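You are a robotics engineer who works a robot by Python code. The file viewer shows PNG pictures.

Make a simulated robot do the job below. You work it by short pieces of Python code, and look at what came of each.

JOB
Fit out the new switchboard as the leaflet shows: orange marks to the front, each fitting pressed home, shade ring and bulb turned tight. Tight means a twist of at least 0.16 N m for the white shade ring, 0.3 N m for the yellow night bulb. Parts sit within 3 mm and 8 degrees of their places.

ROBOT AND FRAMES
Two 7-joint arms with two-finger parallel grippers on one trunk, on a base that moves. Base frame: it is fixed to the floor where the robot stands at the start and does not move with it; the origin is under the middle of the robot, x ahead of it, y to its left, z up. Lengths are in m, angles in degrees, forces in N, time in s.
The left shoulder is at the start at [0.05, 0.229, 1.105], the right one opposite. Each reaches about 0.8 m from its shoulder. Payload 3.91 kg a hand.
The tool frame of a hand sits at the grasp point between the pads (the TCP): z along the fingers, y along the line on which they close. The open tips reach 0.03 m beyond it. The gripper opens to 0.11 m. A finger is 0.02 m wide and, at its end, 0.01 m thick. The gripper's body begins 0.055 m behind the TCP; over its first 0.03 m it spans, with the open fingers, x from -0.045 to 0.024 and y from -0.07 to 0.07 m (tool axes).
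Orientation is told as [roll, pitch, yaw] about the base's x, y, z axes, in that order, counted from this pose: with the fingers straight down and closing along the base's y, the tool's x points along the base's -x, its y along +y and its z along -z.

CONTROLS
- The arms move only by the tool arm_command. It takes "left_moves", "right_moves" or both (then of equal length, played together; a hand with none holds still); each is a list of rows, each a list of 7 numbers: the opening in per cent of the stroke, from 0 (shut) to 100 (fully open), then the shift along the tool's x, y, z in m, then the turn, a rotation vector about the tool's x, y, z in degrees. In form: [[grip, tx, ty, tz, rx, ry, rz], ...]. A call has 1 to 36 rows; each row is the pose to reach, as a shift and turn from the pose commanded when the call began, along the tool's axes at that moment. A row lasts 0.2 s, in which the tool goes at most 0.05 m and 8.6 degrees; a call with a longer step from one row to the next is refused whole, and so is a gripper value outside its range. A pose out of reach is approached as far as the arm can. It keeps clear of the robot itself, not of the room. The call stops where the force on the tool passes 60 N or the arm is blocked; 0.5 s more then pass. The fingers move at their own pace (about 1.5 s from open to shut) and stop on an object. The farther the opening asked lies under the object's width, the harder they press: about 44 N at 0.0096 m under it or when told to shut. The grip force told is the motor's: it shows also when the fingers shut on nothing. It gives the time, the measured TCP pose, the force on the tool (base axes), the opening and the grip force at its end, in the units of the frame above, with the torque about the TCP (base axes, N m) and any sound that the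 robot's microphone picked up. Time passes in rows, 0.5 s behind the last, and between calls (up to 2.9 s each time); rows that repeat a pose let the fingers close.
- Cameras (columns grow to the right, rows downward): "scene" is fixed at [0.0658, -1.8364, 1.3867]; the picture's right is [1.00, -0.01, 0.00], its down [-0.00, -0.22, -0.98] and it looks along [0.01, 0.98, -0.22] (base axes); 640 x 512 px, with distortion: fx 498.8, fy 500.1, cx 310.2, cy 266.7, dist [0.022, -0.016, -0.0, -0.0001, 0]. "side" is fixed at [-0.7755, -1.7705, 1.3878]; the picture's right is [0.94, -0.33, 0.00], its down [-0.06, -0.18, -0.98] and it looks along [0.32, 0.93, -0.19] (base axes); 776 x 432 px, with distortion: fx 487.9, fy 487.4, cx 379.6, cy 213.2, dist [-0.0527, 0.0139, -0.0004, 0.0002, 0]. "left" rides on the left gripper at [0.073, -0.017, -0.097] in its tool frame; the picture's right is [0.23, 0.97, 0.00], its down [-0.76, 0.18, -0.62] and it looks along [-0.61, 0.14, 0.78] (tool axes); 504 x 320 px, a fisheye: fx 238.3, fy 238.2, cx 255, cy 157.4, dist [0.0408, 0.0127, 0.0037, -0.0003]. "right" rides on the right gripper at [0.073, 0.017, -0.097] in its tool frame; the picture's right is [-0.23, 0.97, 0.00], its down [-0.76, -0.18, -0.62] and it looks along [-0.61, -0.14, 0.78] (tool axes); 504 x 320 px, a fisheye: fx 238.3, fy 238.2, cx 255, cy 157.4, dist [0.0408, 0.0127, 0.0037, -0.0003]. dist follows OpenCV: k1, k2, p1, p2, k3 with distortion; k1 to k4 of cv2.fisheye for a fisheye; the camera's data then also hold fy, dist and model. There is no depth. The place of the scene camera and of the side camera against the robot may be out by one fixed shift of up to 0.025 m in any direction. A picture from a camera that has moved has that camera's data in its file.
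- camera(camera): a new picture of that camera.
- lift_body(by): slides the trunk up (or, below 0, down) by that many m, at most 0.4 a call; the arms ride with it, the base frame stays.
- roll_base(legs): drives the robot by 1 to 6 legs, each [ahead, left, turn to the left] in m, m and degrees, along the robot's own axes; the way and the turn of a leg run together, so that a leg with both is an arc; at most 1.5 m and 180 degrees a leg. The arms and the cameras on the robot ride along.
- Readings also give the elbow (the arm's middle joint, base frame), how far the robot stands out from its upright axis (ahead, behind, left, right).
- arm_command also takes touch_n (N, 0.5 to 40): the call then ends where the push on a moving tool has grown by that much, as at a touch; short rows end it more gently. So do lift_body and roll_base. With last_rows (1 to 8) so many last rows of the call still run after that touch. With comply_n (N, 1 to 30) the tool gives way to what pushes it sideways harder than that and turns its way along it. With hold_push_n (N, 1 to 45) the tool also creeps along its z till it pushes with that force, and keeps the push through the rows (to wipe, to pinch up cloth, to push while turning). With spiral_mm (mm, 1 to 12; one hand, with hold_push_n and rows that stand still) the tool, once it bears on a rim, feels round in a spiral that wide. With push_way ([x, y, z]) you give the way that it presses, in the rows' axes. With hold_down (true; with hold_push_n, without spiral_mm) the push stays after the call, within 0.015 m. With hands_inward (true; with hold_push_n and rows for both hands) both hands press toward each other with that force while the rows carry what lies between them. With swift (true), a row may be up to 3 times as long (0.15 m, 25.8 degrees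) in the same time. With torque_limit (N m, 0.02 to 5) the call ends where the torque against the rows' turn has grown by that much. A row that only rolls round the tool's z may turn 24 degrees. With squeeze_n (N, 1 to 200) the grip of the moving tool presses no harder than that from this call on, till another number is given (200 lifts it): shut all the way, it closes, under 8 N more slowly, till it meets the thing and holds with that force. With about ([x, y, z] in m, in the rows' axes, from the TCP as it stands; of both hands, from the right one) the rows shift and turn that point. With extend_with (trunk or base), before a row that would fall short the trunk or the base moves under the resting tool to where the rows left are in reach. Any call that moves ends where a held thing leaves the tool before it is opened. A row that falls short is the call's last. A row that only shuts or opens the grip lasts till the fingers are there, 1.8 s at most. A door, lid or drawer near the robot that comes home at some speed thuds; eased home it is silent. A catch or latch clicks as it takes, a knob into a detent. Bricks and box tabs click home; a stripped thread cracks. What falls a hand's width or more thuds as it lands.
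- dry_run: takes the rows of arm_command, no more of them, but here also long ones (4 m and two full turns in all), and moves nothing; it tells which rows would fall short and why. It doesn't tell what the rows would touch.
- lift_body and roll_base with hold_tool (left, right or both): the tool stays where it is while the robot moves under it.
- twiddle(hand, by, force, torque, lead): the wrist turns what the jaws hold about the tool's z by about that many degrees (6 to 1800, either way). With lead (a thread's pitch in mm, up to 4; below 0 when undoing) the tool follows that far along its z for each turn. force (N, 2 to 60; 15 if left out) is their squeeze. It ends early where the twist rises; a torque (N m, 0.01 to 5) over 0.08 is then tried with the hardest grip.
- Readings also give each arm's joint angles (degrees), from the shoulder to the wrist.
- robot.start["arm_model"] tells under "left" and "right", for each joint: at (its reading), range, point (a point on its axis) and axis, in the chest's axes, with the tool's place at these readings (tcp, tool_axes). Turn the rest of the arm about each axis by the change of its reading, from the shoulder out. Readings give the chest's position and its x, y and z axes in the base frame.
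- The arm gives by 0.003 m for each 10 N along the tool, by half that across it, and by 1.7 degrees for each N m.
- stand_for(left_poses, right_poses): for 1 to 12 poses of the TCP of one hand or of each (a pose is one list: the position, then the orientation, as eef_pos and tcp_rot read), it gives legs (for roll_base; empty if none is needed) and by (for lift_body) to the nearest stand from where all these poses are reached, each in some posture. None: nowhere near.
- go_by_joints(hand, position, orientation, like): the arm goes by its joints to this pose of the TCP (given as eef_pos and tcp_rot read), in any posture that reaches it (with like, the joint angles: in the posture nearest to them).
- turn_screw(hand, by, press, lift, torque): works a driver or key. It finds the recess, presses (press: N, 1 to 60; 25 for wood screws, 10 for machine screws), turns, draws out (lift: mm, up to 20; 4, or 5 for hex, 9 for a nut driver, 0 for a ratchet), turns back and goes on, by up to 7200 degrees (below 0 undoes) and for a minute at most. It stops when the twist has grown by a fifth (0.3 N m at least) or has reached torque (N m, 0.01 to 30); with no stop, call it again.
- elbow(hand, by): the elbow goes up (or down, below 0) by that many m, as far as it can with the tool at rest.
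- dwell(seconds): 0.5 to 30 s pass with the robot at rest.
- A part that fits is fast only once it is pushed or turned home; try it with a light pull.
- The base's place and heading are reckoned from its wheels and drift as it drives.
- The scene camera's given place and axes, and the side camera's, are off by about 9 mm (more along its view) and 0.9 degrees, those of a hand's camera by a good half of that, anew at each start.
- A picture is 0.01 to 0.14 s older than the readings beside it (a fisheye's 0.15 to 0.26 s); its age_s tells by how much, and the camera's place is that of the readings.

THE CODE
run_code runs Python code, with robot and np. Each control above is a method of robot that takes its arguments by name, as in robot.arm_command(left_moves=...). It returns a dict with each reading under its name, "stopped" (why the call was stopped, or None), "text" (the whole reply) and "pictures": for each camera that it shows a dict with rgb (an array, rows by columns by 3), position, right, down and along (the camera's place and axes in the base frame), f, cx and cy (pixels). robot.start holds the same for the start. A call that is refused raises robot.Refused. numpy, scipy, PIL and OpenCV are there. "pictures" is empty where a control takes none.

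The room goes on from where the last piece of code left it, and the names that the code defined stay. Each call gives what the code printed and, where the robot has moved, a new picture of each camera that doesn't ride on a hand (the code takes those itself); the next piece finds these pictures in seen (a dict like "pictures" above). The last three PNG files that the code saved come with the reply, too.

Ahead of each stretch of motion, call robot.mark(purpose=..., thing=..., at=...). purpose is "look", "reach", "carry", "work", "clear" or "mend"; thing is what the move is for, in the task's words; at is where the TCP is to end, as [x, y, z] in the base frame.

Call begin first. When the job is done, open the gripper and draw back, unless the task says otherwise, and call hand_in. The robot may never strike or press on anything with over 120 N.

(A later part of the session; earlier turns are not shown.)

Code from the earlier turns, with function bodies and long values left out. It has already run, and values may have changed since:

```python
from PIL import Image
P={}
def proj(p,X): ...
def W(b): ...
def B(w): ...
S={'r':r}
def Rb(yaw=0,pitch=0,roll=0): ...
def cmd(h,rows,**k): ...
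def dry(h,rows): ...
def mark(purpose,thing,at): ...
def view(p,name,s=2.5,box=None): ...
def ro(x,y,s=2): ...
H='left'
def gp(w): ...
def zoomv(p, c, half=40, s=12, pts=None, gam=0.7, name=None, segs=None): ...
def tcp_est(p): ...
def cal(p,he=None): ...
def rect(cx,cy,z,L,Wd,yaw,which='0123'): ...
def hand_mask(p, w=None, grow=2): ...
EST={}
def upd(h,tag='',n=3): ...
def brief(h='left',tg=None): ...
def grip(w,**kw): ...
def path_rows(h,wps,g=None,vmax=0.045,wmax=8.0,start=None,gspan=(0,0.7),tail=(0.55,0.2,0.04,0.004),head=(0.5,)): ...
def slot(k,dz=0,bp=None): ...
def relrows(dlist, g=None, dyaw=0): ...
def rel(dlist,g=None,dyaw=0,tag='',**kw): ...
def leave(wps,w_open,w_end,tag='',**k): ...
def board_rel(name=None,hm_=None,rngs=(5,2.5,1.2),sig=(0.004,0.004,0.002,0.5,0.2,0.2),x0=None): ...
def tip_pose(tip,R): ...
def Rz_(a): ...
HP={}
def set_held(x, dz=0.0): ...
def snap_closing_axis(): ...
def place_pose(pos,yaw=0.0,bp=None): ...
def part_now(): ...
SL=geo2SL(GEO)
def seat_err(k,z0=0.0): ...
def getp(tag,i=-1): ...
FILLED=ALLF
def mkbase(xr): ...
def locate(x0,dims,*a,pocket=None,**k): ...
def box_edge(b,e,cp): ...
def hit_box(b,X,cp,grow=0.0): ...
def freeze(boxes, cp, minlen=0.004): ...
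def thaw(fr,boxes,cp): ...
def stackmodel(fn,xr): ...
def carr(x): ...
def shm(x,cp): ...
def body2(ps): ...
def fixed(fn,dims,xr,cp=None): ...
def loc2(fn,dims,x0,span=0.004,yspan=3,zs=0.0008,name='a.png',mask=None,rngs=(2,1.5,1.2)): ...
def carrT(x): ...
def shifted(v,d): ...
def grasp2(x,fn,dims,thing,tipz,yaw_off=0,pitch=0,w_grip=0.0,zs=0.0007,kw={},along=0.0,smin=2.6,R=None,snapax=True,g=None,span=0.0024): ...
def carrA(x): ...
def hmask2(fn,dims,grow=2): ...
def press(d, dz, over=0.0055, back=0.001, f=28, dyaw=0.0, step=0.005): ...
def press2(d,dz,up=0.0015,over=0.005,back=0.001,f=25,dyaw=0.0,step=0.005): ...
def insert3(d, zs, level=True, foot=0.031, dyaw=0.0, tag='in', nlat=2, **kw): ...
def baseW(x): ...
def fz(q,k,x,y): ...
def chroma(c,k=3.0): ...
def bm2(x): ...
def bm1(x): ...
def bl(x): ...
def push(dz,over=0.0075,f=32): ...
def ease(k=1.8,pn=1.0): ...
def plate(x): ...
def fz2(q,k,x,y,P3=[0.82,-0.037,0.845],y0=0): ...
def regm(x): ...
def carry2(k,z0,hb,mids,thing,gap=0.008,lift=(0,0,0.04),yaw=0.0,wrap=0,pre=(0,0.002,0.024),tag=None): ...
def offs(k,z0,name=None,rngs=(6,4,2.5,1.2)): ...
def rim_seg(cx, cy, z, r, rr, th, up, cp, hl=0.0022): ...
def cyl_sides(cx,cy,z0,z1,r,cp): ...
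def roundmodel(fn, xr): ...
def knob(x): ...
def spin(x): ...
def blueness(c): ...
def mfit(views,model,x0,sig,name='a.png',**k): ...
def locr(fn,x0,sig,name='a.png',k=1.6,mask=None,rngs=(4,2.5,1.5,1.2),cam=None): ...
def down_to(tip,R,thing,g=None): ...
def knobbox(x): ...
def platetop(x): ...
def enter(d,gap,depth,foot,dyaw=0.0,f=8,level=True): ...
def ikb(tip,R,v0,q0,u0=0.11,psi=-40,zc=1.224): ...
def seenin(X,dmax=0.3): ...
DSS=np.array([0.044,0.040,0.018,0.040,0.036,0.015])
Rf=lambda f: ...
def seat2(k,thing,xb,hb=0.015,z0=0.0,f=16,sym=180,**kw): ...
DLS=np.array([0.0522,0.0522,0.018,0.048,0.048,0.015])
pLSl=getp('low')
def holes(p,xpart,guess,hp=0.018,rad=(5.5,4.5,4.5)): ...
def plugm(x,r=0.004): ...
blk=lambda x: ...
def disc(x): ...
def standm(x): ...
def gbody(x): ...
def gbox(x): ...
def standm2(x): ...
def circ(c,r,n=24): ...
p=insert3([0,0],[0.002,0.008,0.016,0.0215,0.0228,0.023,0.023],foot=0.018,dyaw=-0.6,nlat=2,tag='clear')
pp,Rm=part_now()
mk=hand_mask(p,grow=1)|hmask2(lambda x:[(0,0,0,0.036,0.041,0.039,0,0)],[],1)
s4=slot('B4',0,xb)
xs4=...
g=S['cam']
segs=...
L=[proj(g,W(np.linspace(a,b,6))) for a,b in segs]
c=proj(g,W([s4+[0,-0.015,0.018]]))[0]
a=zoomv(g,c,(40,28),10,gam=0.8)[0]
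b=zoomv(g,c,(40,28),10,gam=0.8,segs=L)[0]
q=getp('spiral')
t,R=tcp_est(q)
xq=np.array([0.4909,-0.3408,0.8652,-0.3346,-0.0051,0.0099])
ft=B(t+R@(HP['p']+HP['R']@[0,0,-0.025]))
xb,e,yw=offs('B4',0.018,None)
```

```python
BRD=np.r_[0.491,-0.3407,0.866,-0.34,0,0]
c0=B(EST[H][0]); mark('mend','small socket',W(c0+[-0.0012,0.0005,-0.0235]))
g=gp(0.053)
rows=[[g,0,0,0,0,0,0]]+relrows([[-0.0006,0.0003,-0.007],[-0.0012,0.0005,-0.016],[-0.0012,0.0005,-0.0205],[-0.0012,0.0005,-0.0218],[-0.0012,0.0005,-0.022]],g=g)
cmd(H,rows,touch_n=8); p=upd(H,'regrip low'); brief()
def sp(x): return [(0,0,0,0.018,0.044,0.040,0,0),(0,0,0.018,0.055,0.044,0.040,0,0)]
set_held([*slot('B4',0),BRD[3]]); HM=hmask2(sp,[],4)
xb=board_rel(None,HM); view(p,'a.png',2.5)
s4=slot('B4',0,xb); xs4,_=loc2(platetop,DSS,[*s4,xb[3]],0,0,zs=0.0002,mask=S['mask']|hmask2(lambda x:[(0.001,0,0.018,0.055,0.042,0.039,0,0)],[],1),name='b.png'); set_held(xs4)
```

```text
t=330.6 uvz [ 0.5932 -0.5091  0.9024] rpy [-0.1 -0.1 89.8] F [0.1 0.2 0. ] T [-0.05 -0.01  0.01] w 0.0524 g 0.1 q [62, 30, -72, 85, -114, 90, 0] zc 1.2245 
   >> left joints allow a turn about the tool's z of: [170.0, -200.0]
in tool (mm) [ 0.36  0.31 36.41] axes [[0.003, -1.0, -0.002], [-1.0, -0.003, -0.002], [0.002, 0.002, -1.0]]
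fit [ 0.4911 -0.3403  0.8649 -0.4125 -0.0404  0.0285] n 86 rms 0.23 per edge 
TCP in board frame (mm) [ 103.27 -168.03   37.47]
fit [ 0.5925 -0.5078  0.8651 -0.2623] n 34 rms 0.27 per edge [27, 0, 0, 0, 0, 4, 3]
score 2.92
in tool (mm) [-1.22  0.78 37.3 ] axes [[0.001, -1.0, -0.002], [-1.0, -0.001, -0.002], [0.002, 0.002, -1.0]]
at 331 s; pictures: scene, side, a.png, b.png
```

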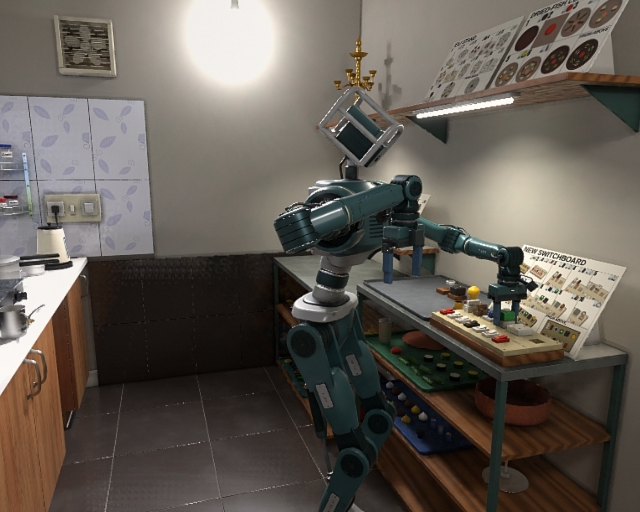

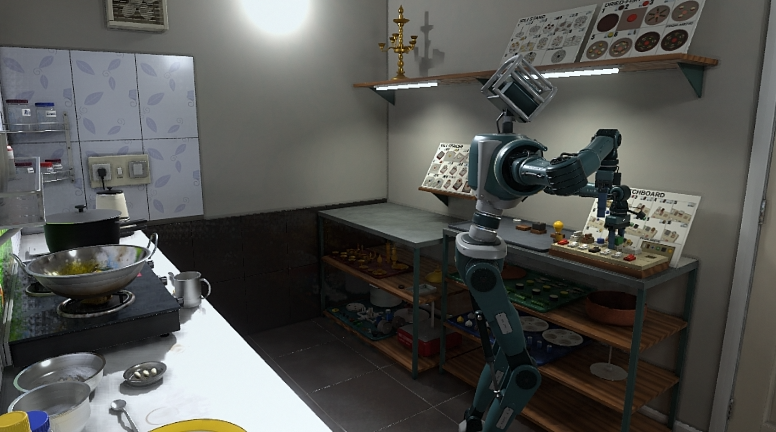

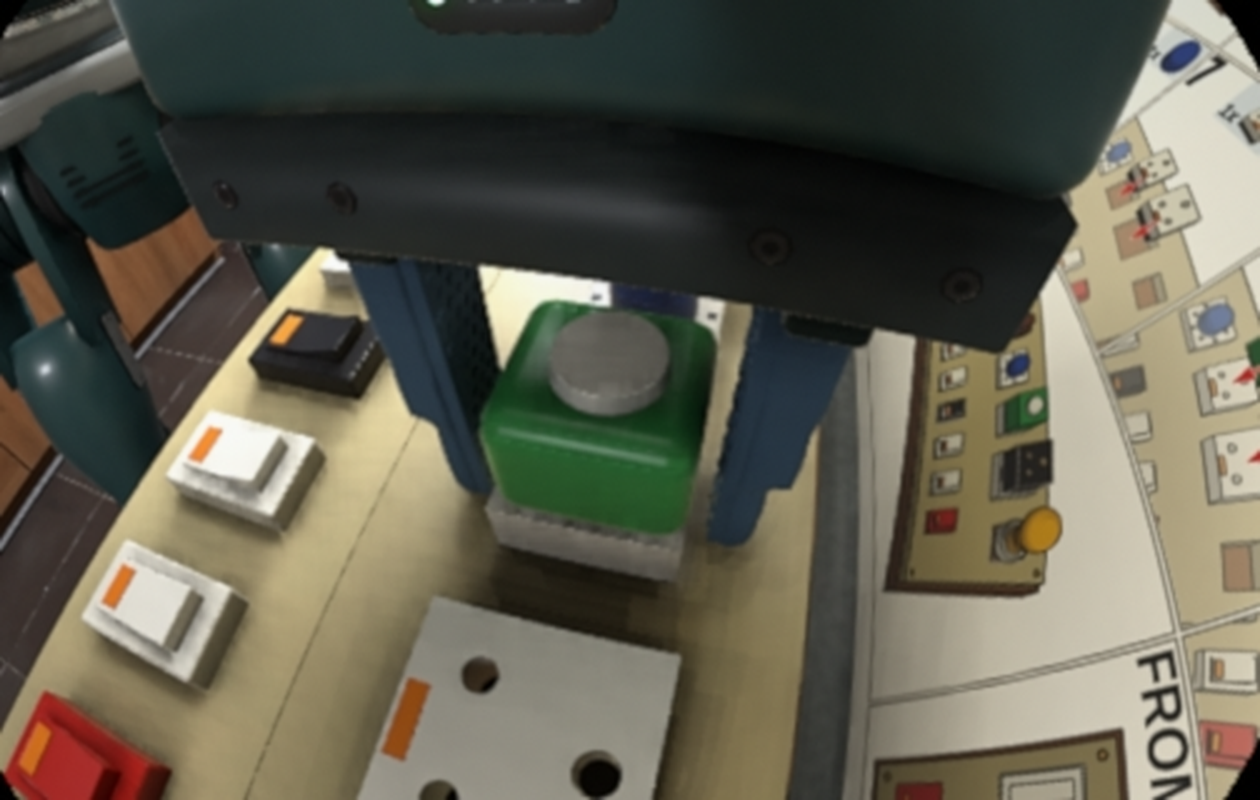

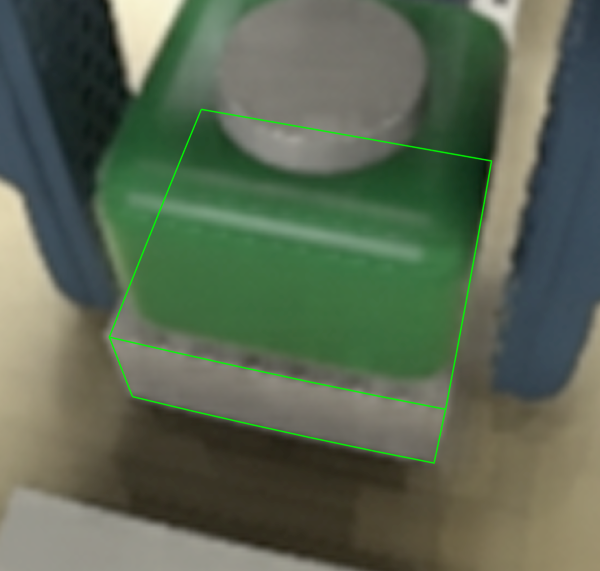

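```python
cmd(H,relrows([[-0.0004,0,0]],g=0.0),squeeze_n=20); p=upd(H,'grip'); brief()
mark('work','small socket',EST[H][0])
p=push(0.0005,over=0.007)
xb,e=seat_err('B4',0.0)
```

```text
t=331.6 uvz [ 0.5931 -0.5091  0.9024] rpy [-0.1 -0.1 89.8] F [ 0.7 -0.8  0.4] T [ 0.    0.   -0.02] w 0.044 g 16.8 q [62, 30, -72, 85, -114, 90, 0] zc 1.2245 
   >> left joints allow a turn about the tool's z of: [170.0, -200.0]
t=333.0 uvz [ 0.5922 -0.5092  0.9013] rpy [-0.   0.2 89.9] F [-0.   0.7 12.9] T [ 0.09  0.08 -0.03] w 0.0437 g 16.7 q [62, 30, -72, 84, -114, 90, 0] zc 1.2251 
   >> left joints allow a turn about the tool's z of: [170.0, -200.0]
   >> heard: snap, pop
mean F [-1.3  1.  13.4]
fit [ 0.49   -0.3408  0.8658 -0.3299 -0.1371  0.1158] n 91 rms 0.23 per edge 
TCP in board frame (mm) [ 103.08 -167.8    35.32]
part - seat (mm) [-0.54  1.43 -1.99]
at 333 s; pictures: scene, side
```

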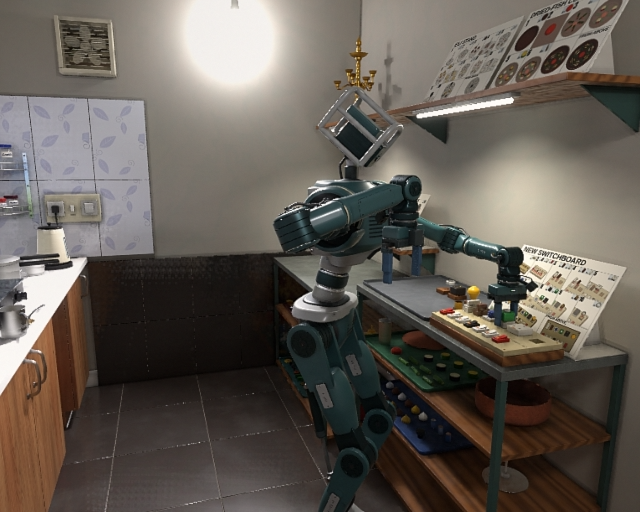

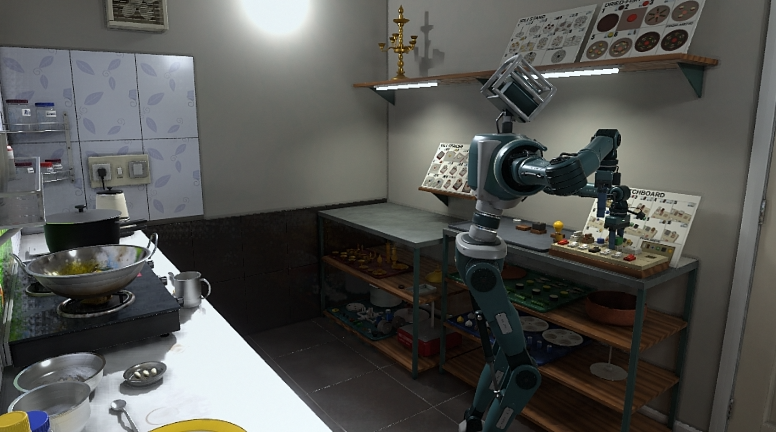

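```python
mark('work','small socket',EST[H][0]); z_before=B(EST[H][0])[2]; tb0=S['tb'].copy()
F,hd=ease(2.0,pn=2.0); xb,e=seat_err('B4',0.0); print(hd,(S['tb']-tb0)*1000)
ims=[zoomv(q,ro(590,480,2.5),(55,60),5,gam=0.8)[0] for q in (getp('grip'),getp('push'),P['left'])]
Image.fromarray(np.concatenate(ims,1)).save('a.png')
```

```text
t=334.8 uvz [ 0.5923 -0.5092  0.9013] rpy [ 0.1  0.1 89.9] F [-0.  -3.1 -0.6] T [-0.11  0.01  0.  ] w 0.0437 g 16.4 q [62, 31, -72, 85, -114, 90, 0] zc 1.2246 
   >> left joints allow a turn about the tool's z of: [170.0, -200.0]
mean F [-0.5 -0.9 -0.1]
t=335.5 uvz [ 0.5923 -0.5092  0.9013] rpy [ 0.   0.1 89.9] F [-0.4 -4.  -2. ] T [-0.14 -0.02  0.02] w 0.0437 g 16.3 q [62, 31, -72, 85, -114, 90, 0] zc 1.2246 
   >> left joints allow a turn about the tool's z of: [170.0, -200.0]
mean F [-0.7 -3.4 -2. ]
fit [ 0.49   -0.3408  0.8659 -0.3167 -0.1101  0.1086] n 92 rms 0.23 per edge 
TCP in board frame (mm) [ 103.15 -167.85   35.31]
part - seat (mm) [-0.52  1.41 -1.99]
 [ 0.0654 -0.0506 -0.0024]
at 336 s; pictures: scene, side, a.png
```

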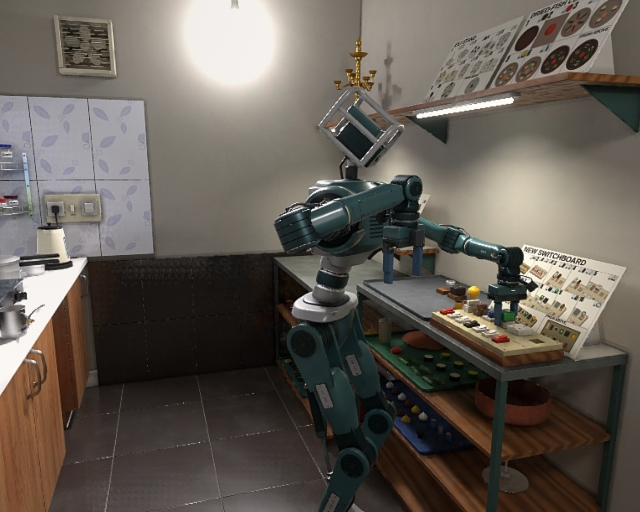

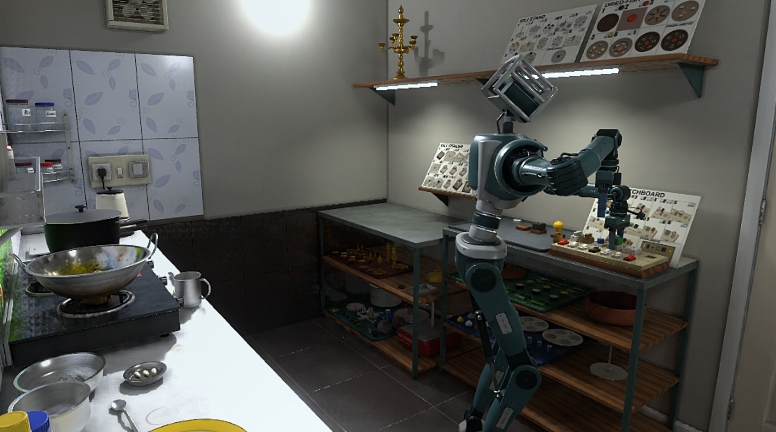

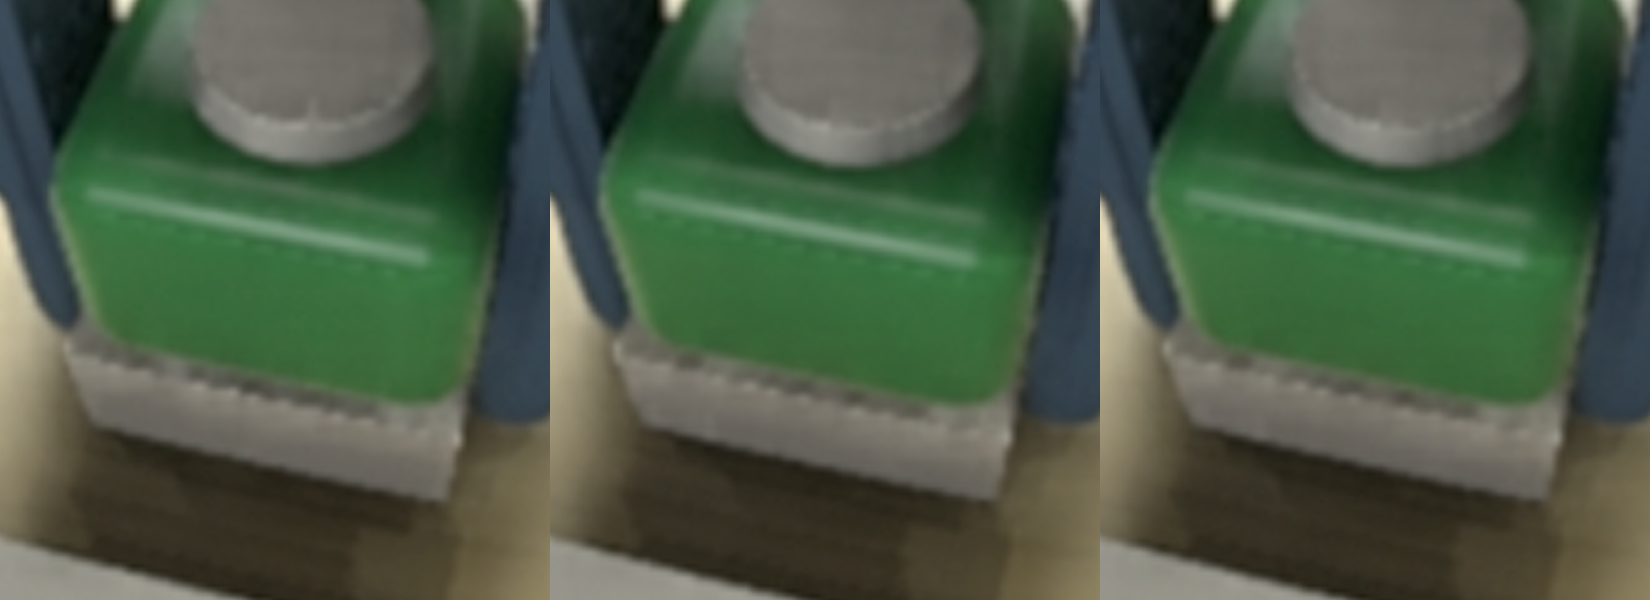

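```python
c0=B(EST[H][0]); mark('mend','green plug',W(c0+[0.001,0,0.046]))
g=gp(0.051)
rows=[[g,0,0,0,0,0,0]]+relrows([[0.0003,0,0.008],[0.0008,-0.0003,0.018],[0.001,-0.0005,0.0215],[0.001,-0.0005,0.022]],g=g)+relrows([[0.001,-0.0005,0.022]],g=0.0)
cmd(H,rows,squeeze_n=200); p=upd(H,'grip'); brief(); pGg2=p
set_held([*slot('B4',0.018),BRD[3]]); HM=hmask2(gbox,[],3)|hmask2(lambda x:[(0,0,-0.018,0,0.046,0.042,0,0)],[],2)
xb=board_rel(None,HM); set_held([*slot('B4',0.018,xb),xb[3]]); snap_closing_axis(); HPg=dict(HP)
p=rel([[0,0,z] for z in (0.002,0.008,0.016,0.0205,0.0218,0.022,0.022)],tag='clear')
xb,e,yw=offs('B4',0.018,None); view(p,'a.png',2.5)
```

```text
t=338.8 uvz [ 0.5931 -0.5091  0.9264] rpy [ 0.1  0.1 89.9] F [ 0.4 -0.2  3.1] T [0.02 0.04 0.01] w 0.0405 g 43.8 q [64, 31, -71, 86, -113, 93, 1] zc 1.2247 
   >> left joints allow a turn about the tool's z of: [170.0, -190.0]
in tool (mm) [ 0.11  0.14 42.38] axes [[0.004, -1.0, 0.003], [-1.0, -0.004, 0.001], [-0.001, -0.003, -1.0]]
fit [ 0.4899 -0.3407  0.8656 -0.3063 -0.1222  0.0555] n 97 rms 0.18 per edge 
TCP in board frame (mm) [ 104.03 -168.     60.54]
in tool (mm) [ 0.01  1.09 42.54] axes [[0.003, -1.0, 0.003], [-1.0, -0.003, 0.001], [-0.001, -0.003, -1.0]]
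t=340.3 uvz [ 0.5932 -0.5091  0.9476] rpy [ 0.   0.  89.9] F [-0.4 -0.5 -0.1] T [-0.    0.02 -0.01] w 0.0405 g 44.0 q [65, 31, -70, 88, -111, 95, 2] zc 1.2247 
   >> left joints allow a turn about the tool's z of: [170.0, -180.0]
fit [ 0.4901 -0.3401  0.8662 -0.2834 -0.0468  0.0217] n 115 rms 0.14 per edge 
TCP in board frame (mm) [ 103.88 -168.56   81.3 ]
part - seat [-0.13 -0.52 20.76] yaw -0.13 tilt [ 0.02 -0.1 ]
at 340 s; pictures: scene, side, a.png
```

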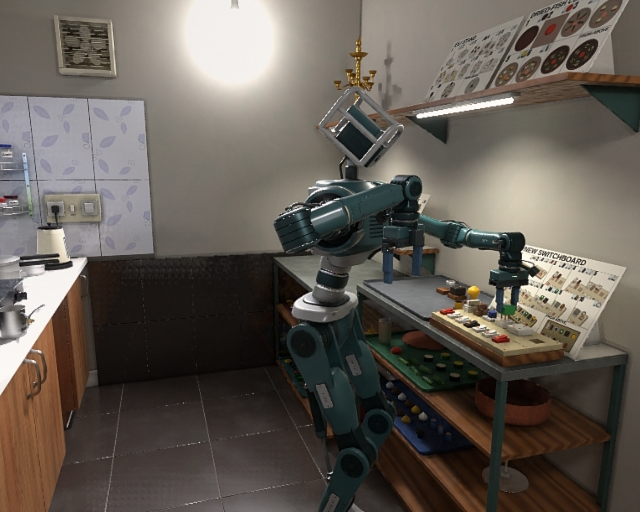

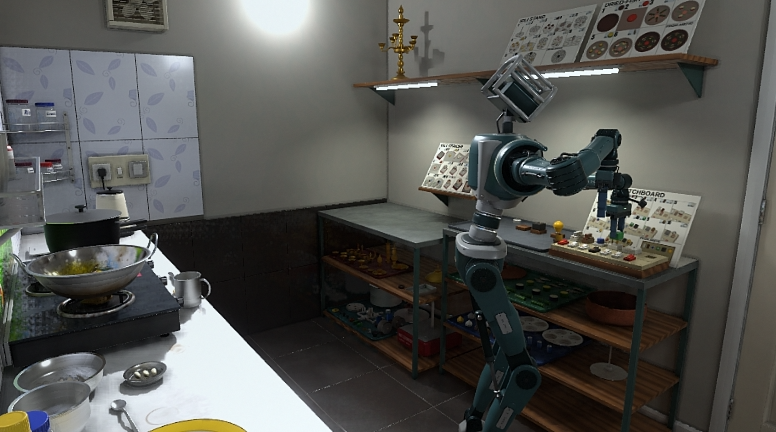

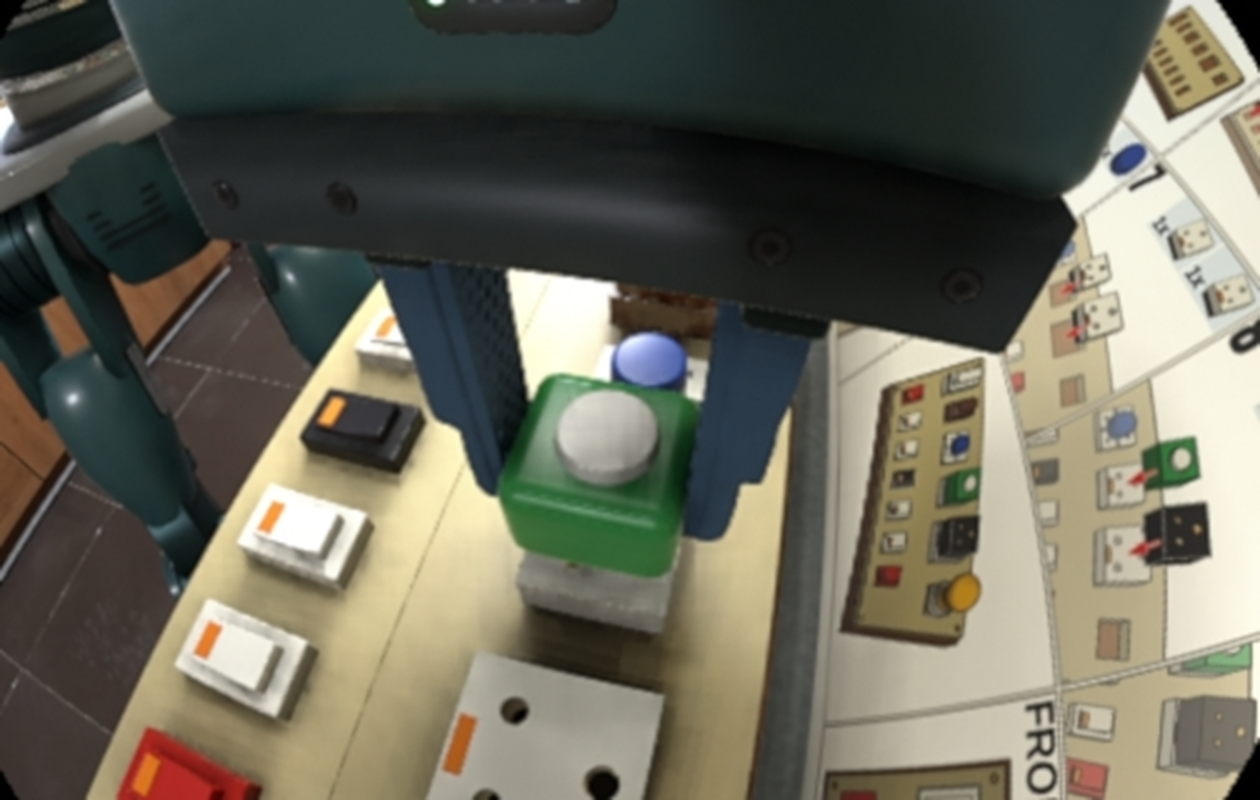

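```python
mark('work','green plug',place_pose(slot('B4',0.018,xb),0,xb)[0]); z_seat=0.9264
if enter([0.0,0.00025],0.006,0.0185,0.014,dyaw=0.0,level=False):
    left_=B(EST[H][0])[2]-z_seat; print('left',left_)
    push(left_,over=0.0072)
xb,e=seat_err('B4',0.018)
```

```text
t=342.1 uvz [ 0.5941 -0.5092  0.9294] rpy [ 0.1 -0.  89.9] F [-0.1  0.  -1. ] T [ 0.01  0.01 -0.01] w 0.0405 g 43.9 q [64, 31, -71, 87, -112, 93, 1] zc 1.2247 
   >> left joints allow a turn about the tool's z of: [170.0, -190.0]
left 0.0030081227697146273
t=343.5 uvz [ 0.5936 -0.5095  0.9264] rpy [-0.   0.1 89.8] F [-0.3  3.  15.4] T [ 0.17  0.1  -0.02] w 0.0405 g 43.6 q [64, 31, -71, 86, -113, 93, 1] zc 1.2248 
   >> left joints allow a turn about the tool's z of: [170.0, -190.0]
   >> heard: snap
mean F [-0.   3.2 15.4]
fit [ 0.4904 -0.3408  0.8655 -0.3347 -0.055   0.0246] n 96 rms 0.19 per edge 
TCP in board frame (mm) [ 104.14 -168.16   60.85]
part - seat (mm) [ 0.16 -0.14  0.31]
at 344 s; pictures: scene, side
```

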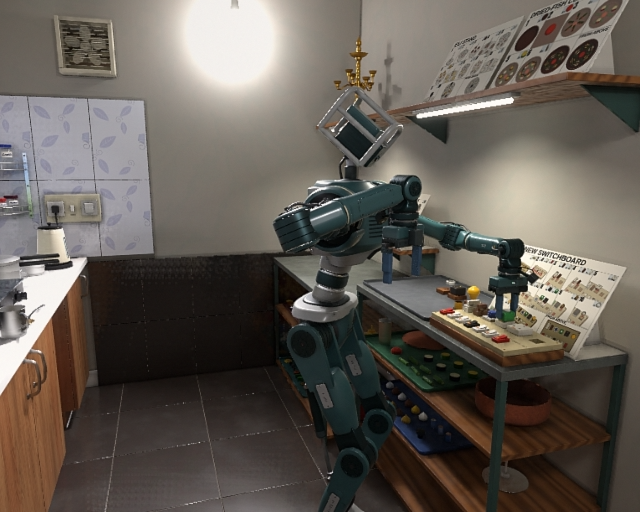

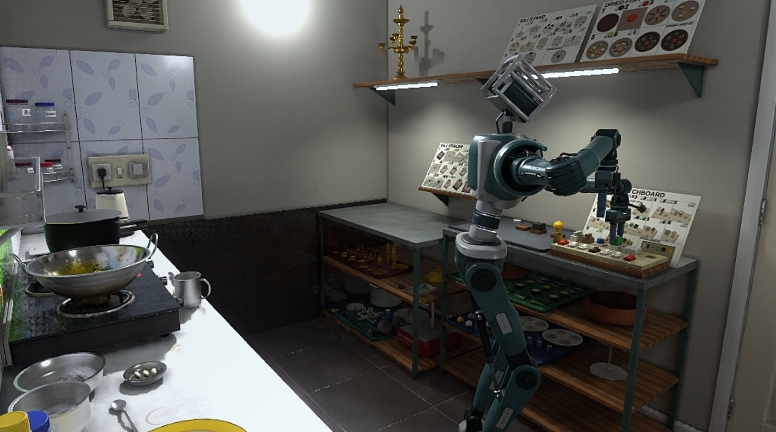

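```python
mark('work','green plug',EST[H][0]); tb0=S['tb'].copy()
F,hd=ease(2.1,pn=1.5); xb,e=seat_err('B4',0.018); print(hd,(S['tb']-tb0)*1000)
assert 'pop' not in hd
FILLED['B4']=(0.044,0.040,0.052)
p0=B(EST[H][0]); hvK2=tip_pose(np.array([0.7275,-0.040,0.895]),Rb(89.5,0))
wps=[(W(p0+[0,0,0.045]),EST[H][1]),(W([0.603,-0.41,0.985]),Rb(89.7,0)),(W([0.65,-0.24,0.985]),Rb(89.7,0)),(W([0.715,-0.085,0.968]),Rb(89.6,0)),hvK2]
mark('reach','black plug',hvK2[0])
p=leave(wps,0.049,0.060,tag='black hover'); pBk=p; view(p,'b.png',2.5)
def bstand(x): return [(x[0],x[1],x[2]-0.0168,x[2],0.0557,0.0557,x[3],0,'a'),(x[0]+0.001,x[1],x[2],x[2]+0.032,0.047,0.0465,x[3],0.003,'s')]
xbs,_=loc2(bstand,[],[0.7265,-0.0405,0.8395,-0.6],0.004,0,zs=0.0004,name='a.png')
```

```text
t=344.8 uvz [ 0.5936 -0.5095  0.9265] rpy [ 0.   0.1 89.8] F [ 0.3  0.6 -0.5] T [-0.03  0.01  0.01] w 0.0405 g 43.8 q [64, 31, -71, 87, -112, 93, 1] zc 1.2256 
   >> left joints allow a turn about the tool's z of: [170.0, -190.0]
mean F [ 0.1 -0.2  0.2]
t=345.5 uvz [ 0.5936 -0.5095  0.9265] rpy [ 0.   0.1 89.8] F [-0.1 -0.1 -2.8] T [-0.04  0.01 -0.04] w 0.0405 g 43.9 q [64, 31, -71, 87, -112, 93, 1] zc 1.2256 
   >> left joints allow a turn about the tool's z of: [170.0, -190.0]
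mean F [ 0.1 -0.4 -2.1]
fit [ 0.4904 -0.3408  0.8655 -0.3402 -0.0696  0.0415] n 97 rms 0.19 per edge 
TCP in board frame (mm) [ 104.2  -168.1    60.91]
part - seat (mm) [ 0.18 -0.07  0.37]
 [0.0656 0.0675 0.0568]
t=349.6 uvz [ 0.728  -0.0393  0.9307] rpy [-0.3 -0.1 89.4] F [ 0.5  0.3 -0.4] T [ 0.01 -0.01  0.  ] w 0.0596 g 0.1 q [44, 98, -70, 90, -84, 64, -59] zc 1.2257 ('err', [0.5, 0.7, 3.4])
   >> left joints allow a turn about the tool's z of: [110.0, -230.0]
fit [ 0.7249 -0.0415  0.8392 -0.9674] n 140 rms 0.4 per edge 
score 4.22
at 350 s; pictures: scene, side, b.png, a.png
```

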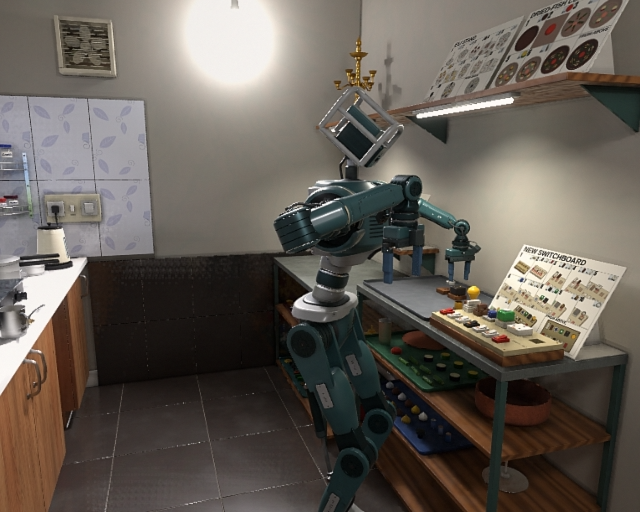

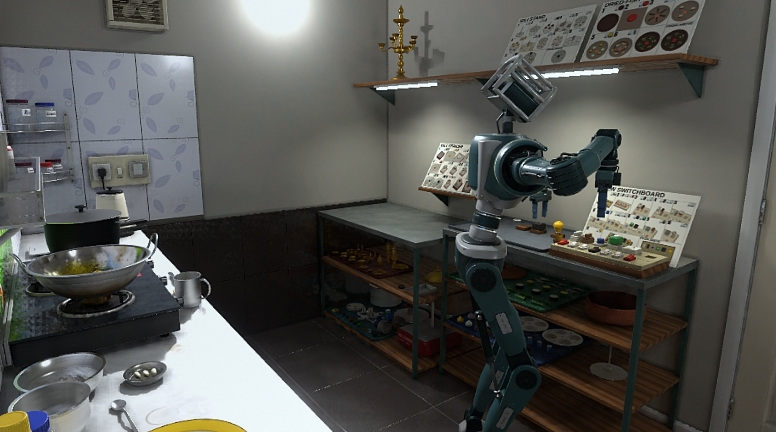

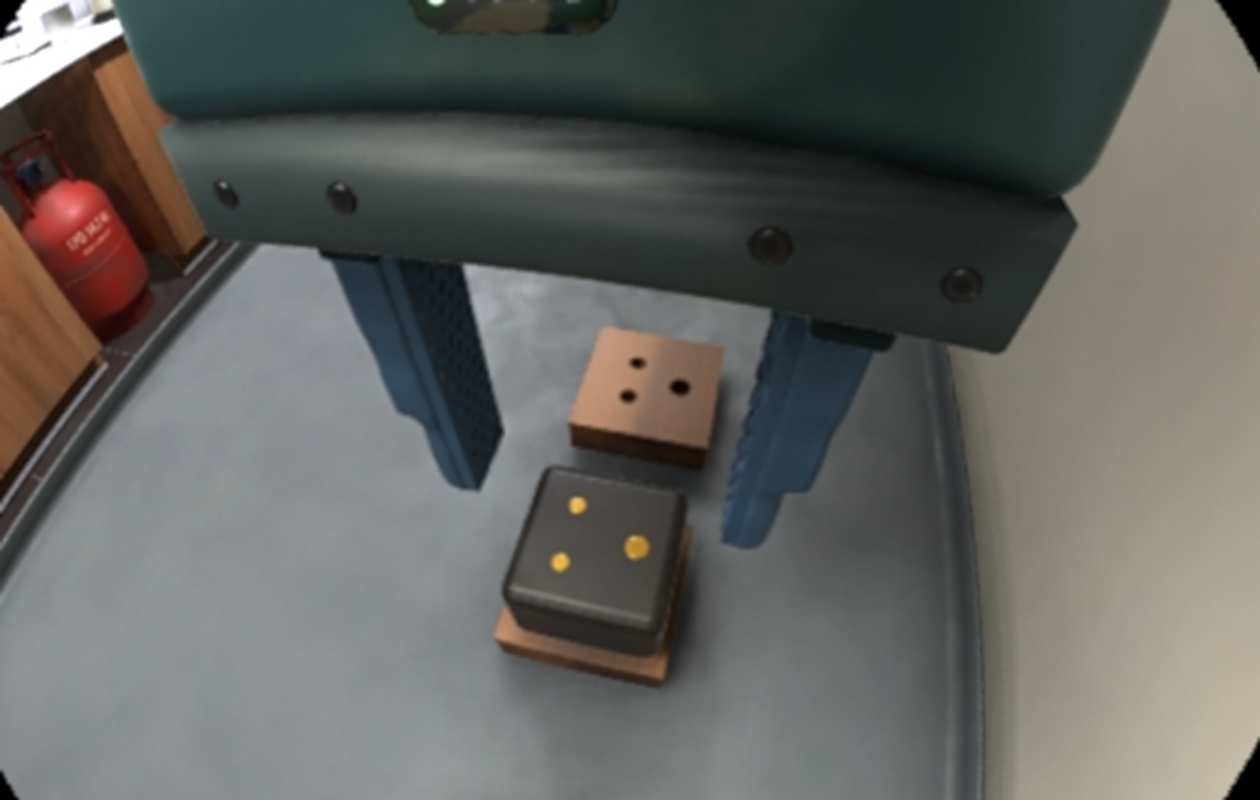

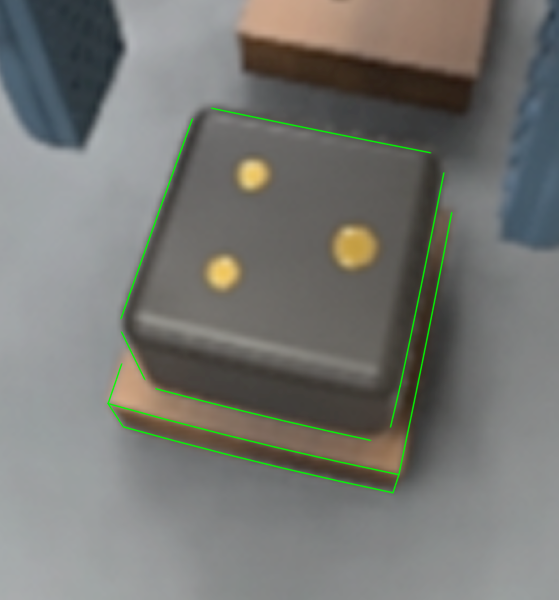

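```python
p=down_to([xbs[0]+0.001,xbs[1],0.8478],Rb(89.2,0),'black plug'); pBl=p
x,_=loc2(bstand,[],xbs,0.0016,0,zs=0.0003,name=None); set_held([x[0]+0.001,x[1],x[2],x[3]])
assert abs(HP['p'][1])<0.003
p=grip(0.0); pBg=p
def bst(x): return [(x[0],x[1],x[2]-0.0168,x[2],0.0557,0.0557,x[3],0,'a'),(x[0]+0.001,x[1],x[2],x[2]+0.032,0.049,0.0485,x[3],0.003,'x')]
def bbody(x): return [(x[0],x[1],x[2],x[2]+0.032,0.047,0.0465,x[3],0.003,'s')]
xs1,_=loc2(bst,[],[x[0],x[1],0.8395,x[3]],0,0,zs=0.0003,mask=hand_mask(p,grow=1),name='a.png'); set_held(xs1); HPs=dict(HP)
xs2,_=loc2(bbody,[],[x[0]+0.001,x[1],xs1[2],x[3]],0,0,zs=0.0001,mask=hand_mask(p,grow=1),name='b.png'); set_held(xs2); HPb=dict(HP)
print(holes(p,xs2,[(0.012,0),(-0.008,0.0095),(-0.008,-0.0095)],hp=0.0325,rad=(6,4.6,4.6)).tolist())
```

```text
t=351.1 uvz [ 0.7255 -0.0413  0.8792] rpy [-0.4 -0.1 89.4] F [ 1.3 -1.   0. ] T [-0.02  0.01  0.03] w 0.0596 g 0.1 q [41, 94, -74, 87, -85, 58, -58] zc 1.2257 ('err', [-0.3, 0.2, -0.9])
   >> left joints allow a turn about the tool's z of: [110.0, -230.0]
fit [ 0.7247 -0.0407  0.8381 -0.62  ] n 170 rms 0.42 per edge 
score 4.19
in tool (mm) [-0.52  0.04 41.08] axes [[0.0, -1.0, -0.002], [-1.0, -0.0, -0.006], [0.006, 0.002, -1.0]]
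t=352.2 uvz [ 0.7257 -0.0414  0.879 ] rpy [ 0.2 -0.1 89.4] F [ 0.8 -0.3 -0.5] T [0.01 0.02 0.  ] w 0.047 g 44.1 q [41, 93, -73, 86, -85, 58, -58] zc 1.2257 
   >> left joints allow a turn about the tool's z of: [110.0, -230.0]
fit [ 0.7251 -0.0411  0.8394 -0.686 ] n 73 rms 0.15 per edge [30, 30, 3, 6, 3, 1]
score 4.05
in tool (mm) [-0.2   0.46 39.63] axes [[0.001, -1.0, -0.003], [-1.0, -0.002, 0.004], [-0.004, 0.003, -1.0]]
fit [ 0.7254 -0.0407  0.8383 -0.2142] n 65 rms 0.35 per edge [25, 25, 4, 0, 7, 4]
score 3.81
in tool (mm) [-0.61  0.15 40.77] axes [[-0.007, -1.0, -0.003], [-1.0, 0.007, 0.004], [-0.004, 0.003, -1.0]]
[[11.1, 0.99], [-8.98, 11.08], [-9.2, -8.3]]
at 352 s; pictures: scene, side, a.png, b.png
```

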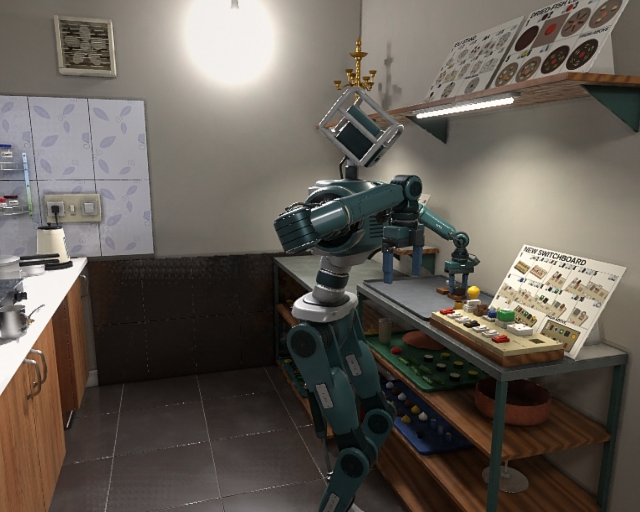

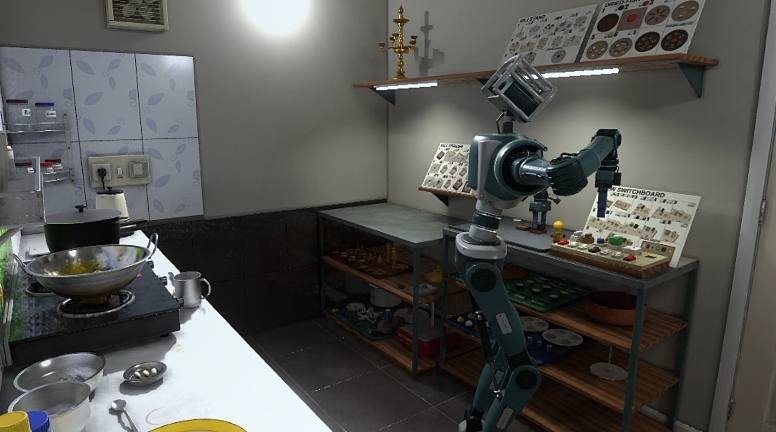

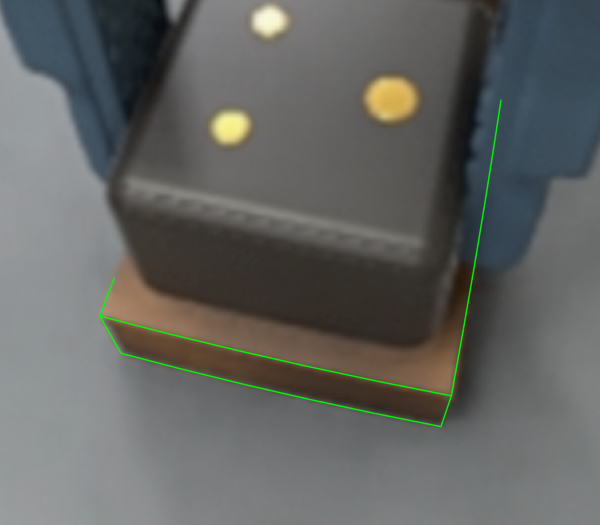

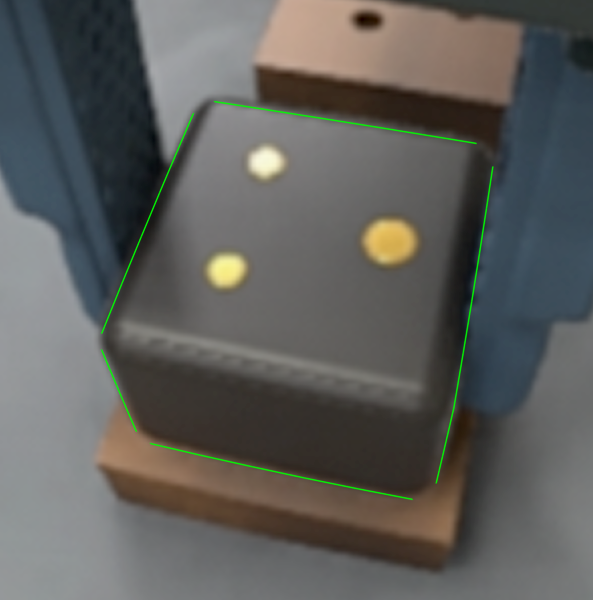

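```python
HP.update(HPs); HP['p']=np.array([0.0002,0.00085,0.0420]); snap_closing_axis()
def bbox_(x): return [(0.001,0,-0.012,0.036,0.048,0.047,0,0)]
HM=hmask2(bbox_,[],2)
hv=place_pose(slot('B5',0.018+0.016+0.008),0); tg=B(hv[0]); p0=B(EST[H][0]); R_=EST[H][1]
mark('carry','black plug',place_pose(slot('B5',0.018),0)[0])
wps=[(W(p0+[0,0,0.03]),R_),(W([0.675,-0.11,0.985]),hv[1]),(W([0.615,-0.33,1.0]),hv[1]),(W([0.594,-0.535,1.003]),hv[1]),(W(tg+[0,0.002,0.026]),hv[1]),hv]
rows=relrows([[0,0,0.003],[0,0,0.010]])+path_rows(H,wps,None,start=EST[H],head=(0.5,))
print(np.round(np.array(rows)[:6,1:4],4)); assert dry(H,rows)
cmd(H,rows); p=upd(H,'black on hover'); brief(H,hv); pBh2=p
xb,e,yw=offs('B5',0.018,'a.png')
pp,Rm=part_now(); s5=slot('B5',0,xb); mk=hand_mask(p,grow=1)|hmask2(lambda x:[(0.001,0,0.002,0.036,0.048,0.047,0,0)],[],1)
xs5,_=loc2(platetop,DLS,[*s5,xb[3]],0,0,zs=0.0002,mask=mk,name='b.png'); print('large socket - slot',((xs5[:3]-s5)*1000).round(2))
```

```text
[[-0.      0.     -0.003 ]
 [-0.      0.     -0.01  ]
 [-0.0001  0.0001 -0.0217]
 [ 0.0107  0.0096 -0.0612]
 [ 0.0364  0.0301 -0.0893]
 [ 0.07    0.0509 -0.1061]]
t=356.5 uvz [ 0.5913 -0.5762  0.9513] rpy [-0.1  0.3 89.4] F [-0.6 -0.8  0.5] T [-0.01 -0.02  0.02] w 0.047 g 43.7 q [69, 19, -70, 72, -113, 95, -2] zc 1.2235 ('err', [-2.1, 1.1, 1.3])
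   >> left joints allow a turn about the tool's z of: [170.0, -190.0]
fit [ 0.4919 -0.3395  0.8645 -0.3782 -0.0591  0.0112] n 126 rms 0.15 per edge 
TCP in board frame (mm) [ 100.92 -236.15   86.6 ]
part - seat [-2.81 -0.48 26.6 ] yaw -0.61 tilt [-0.05  0.49]
fit [ 0.5931 -0.5751  0.8648 -0.2481] n 67 rms 0.33 per edge [25, 20, 0, 4, 15, 1, 2]
score 3.07
large socket - slot [-0.18  1.07  0.06]
at 357 s; pictures: scene, side, a.png, b.png
```

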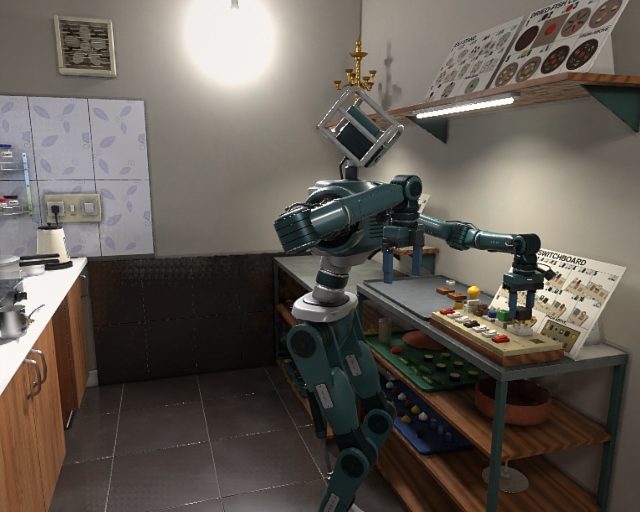

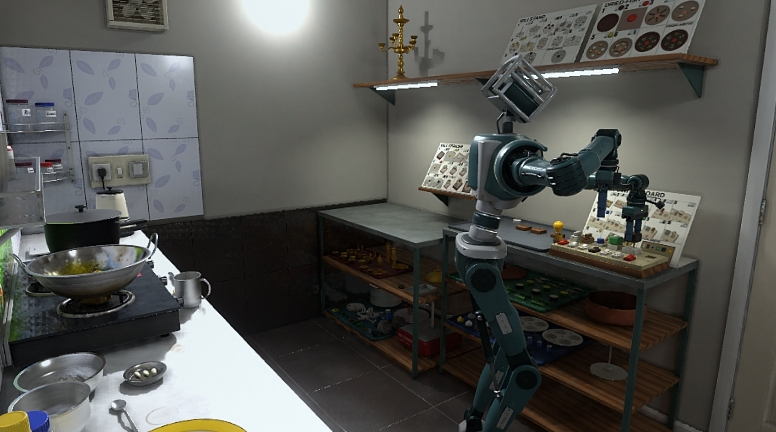

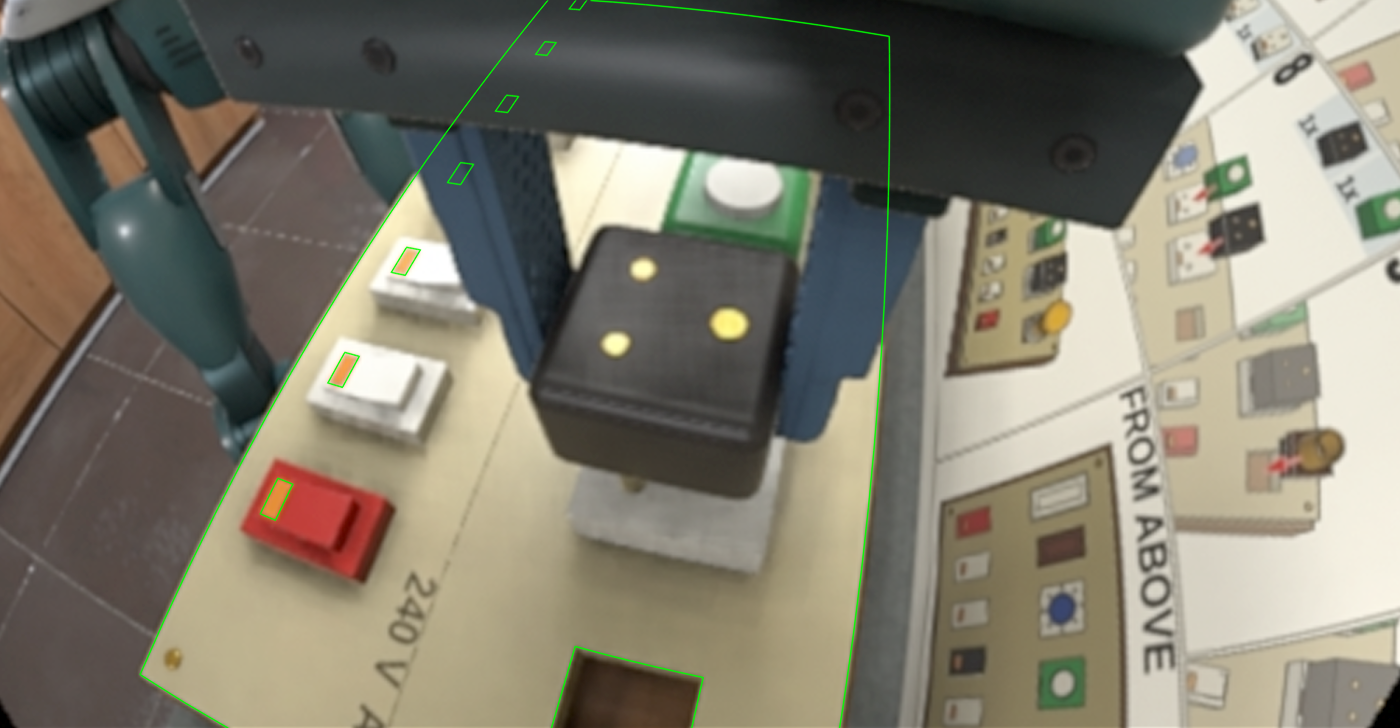

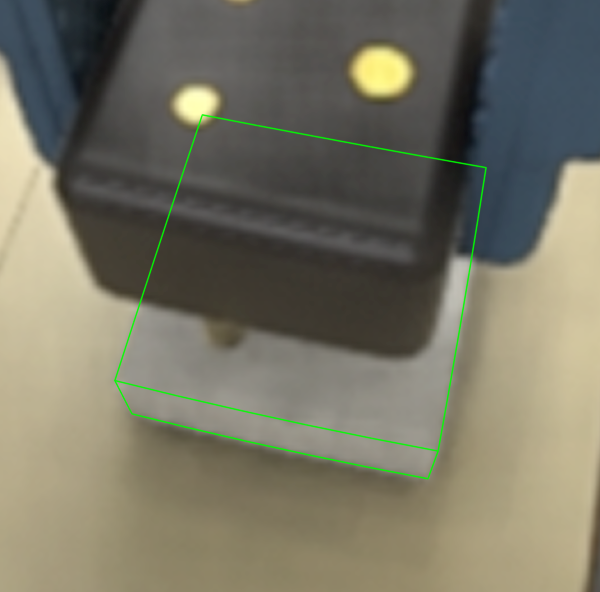

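```python
g=S['cam']
L=[proj(g,W(np.linspace(a,b,6))) for a,b in rect(s5[0],s5[1],s5[2]+0.018,0.052,0.052,xb[3],'012')+rect(*s5,0.052,0.052,xb[3],'1')]
L+=[proj(g,W(circ(s5+Rz_(xb[3])@[-0.011,-0.0127,0.018],0.0038)))]
c=proj(g,W([s5+[0,-0.018,0.018]]))[0]
a=zoomv(g,c,(40,28),10,gam=0.9)[0]; b=zoomv(g,c,(40,28),10,gam=0.9,segs=L)[0]
Image.fromarray(np.concatenate([a,b],1)).save('a.png')
q=pLSl; cm=cal(q); X=np.array([0.5545,0.2144,0.8368])+Rz_(-54.62)@[-0.011,-0.0127,0.018]
zoomv(cm,proj(cm,W([X]))[0],14,14,gam=1.0,segs=[proj(cm,W(circ(X,0.0038)))],name='b.png');
```

```text
at 357 s; pictures: a.png, b.png
```

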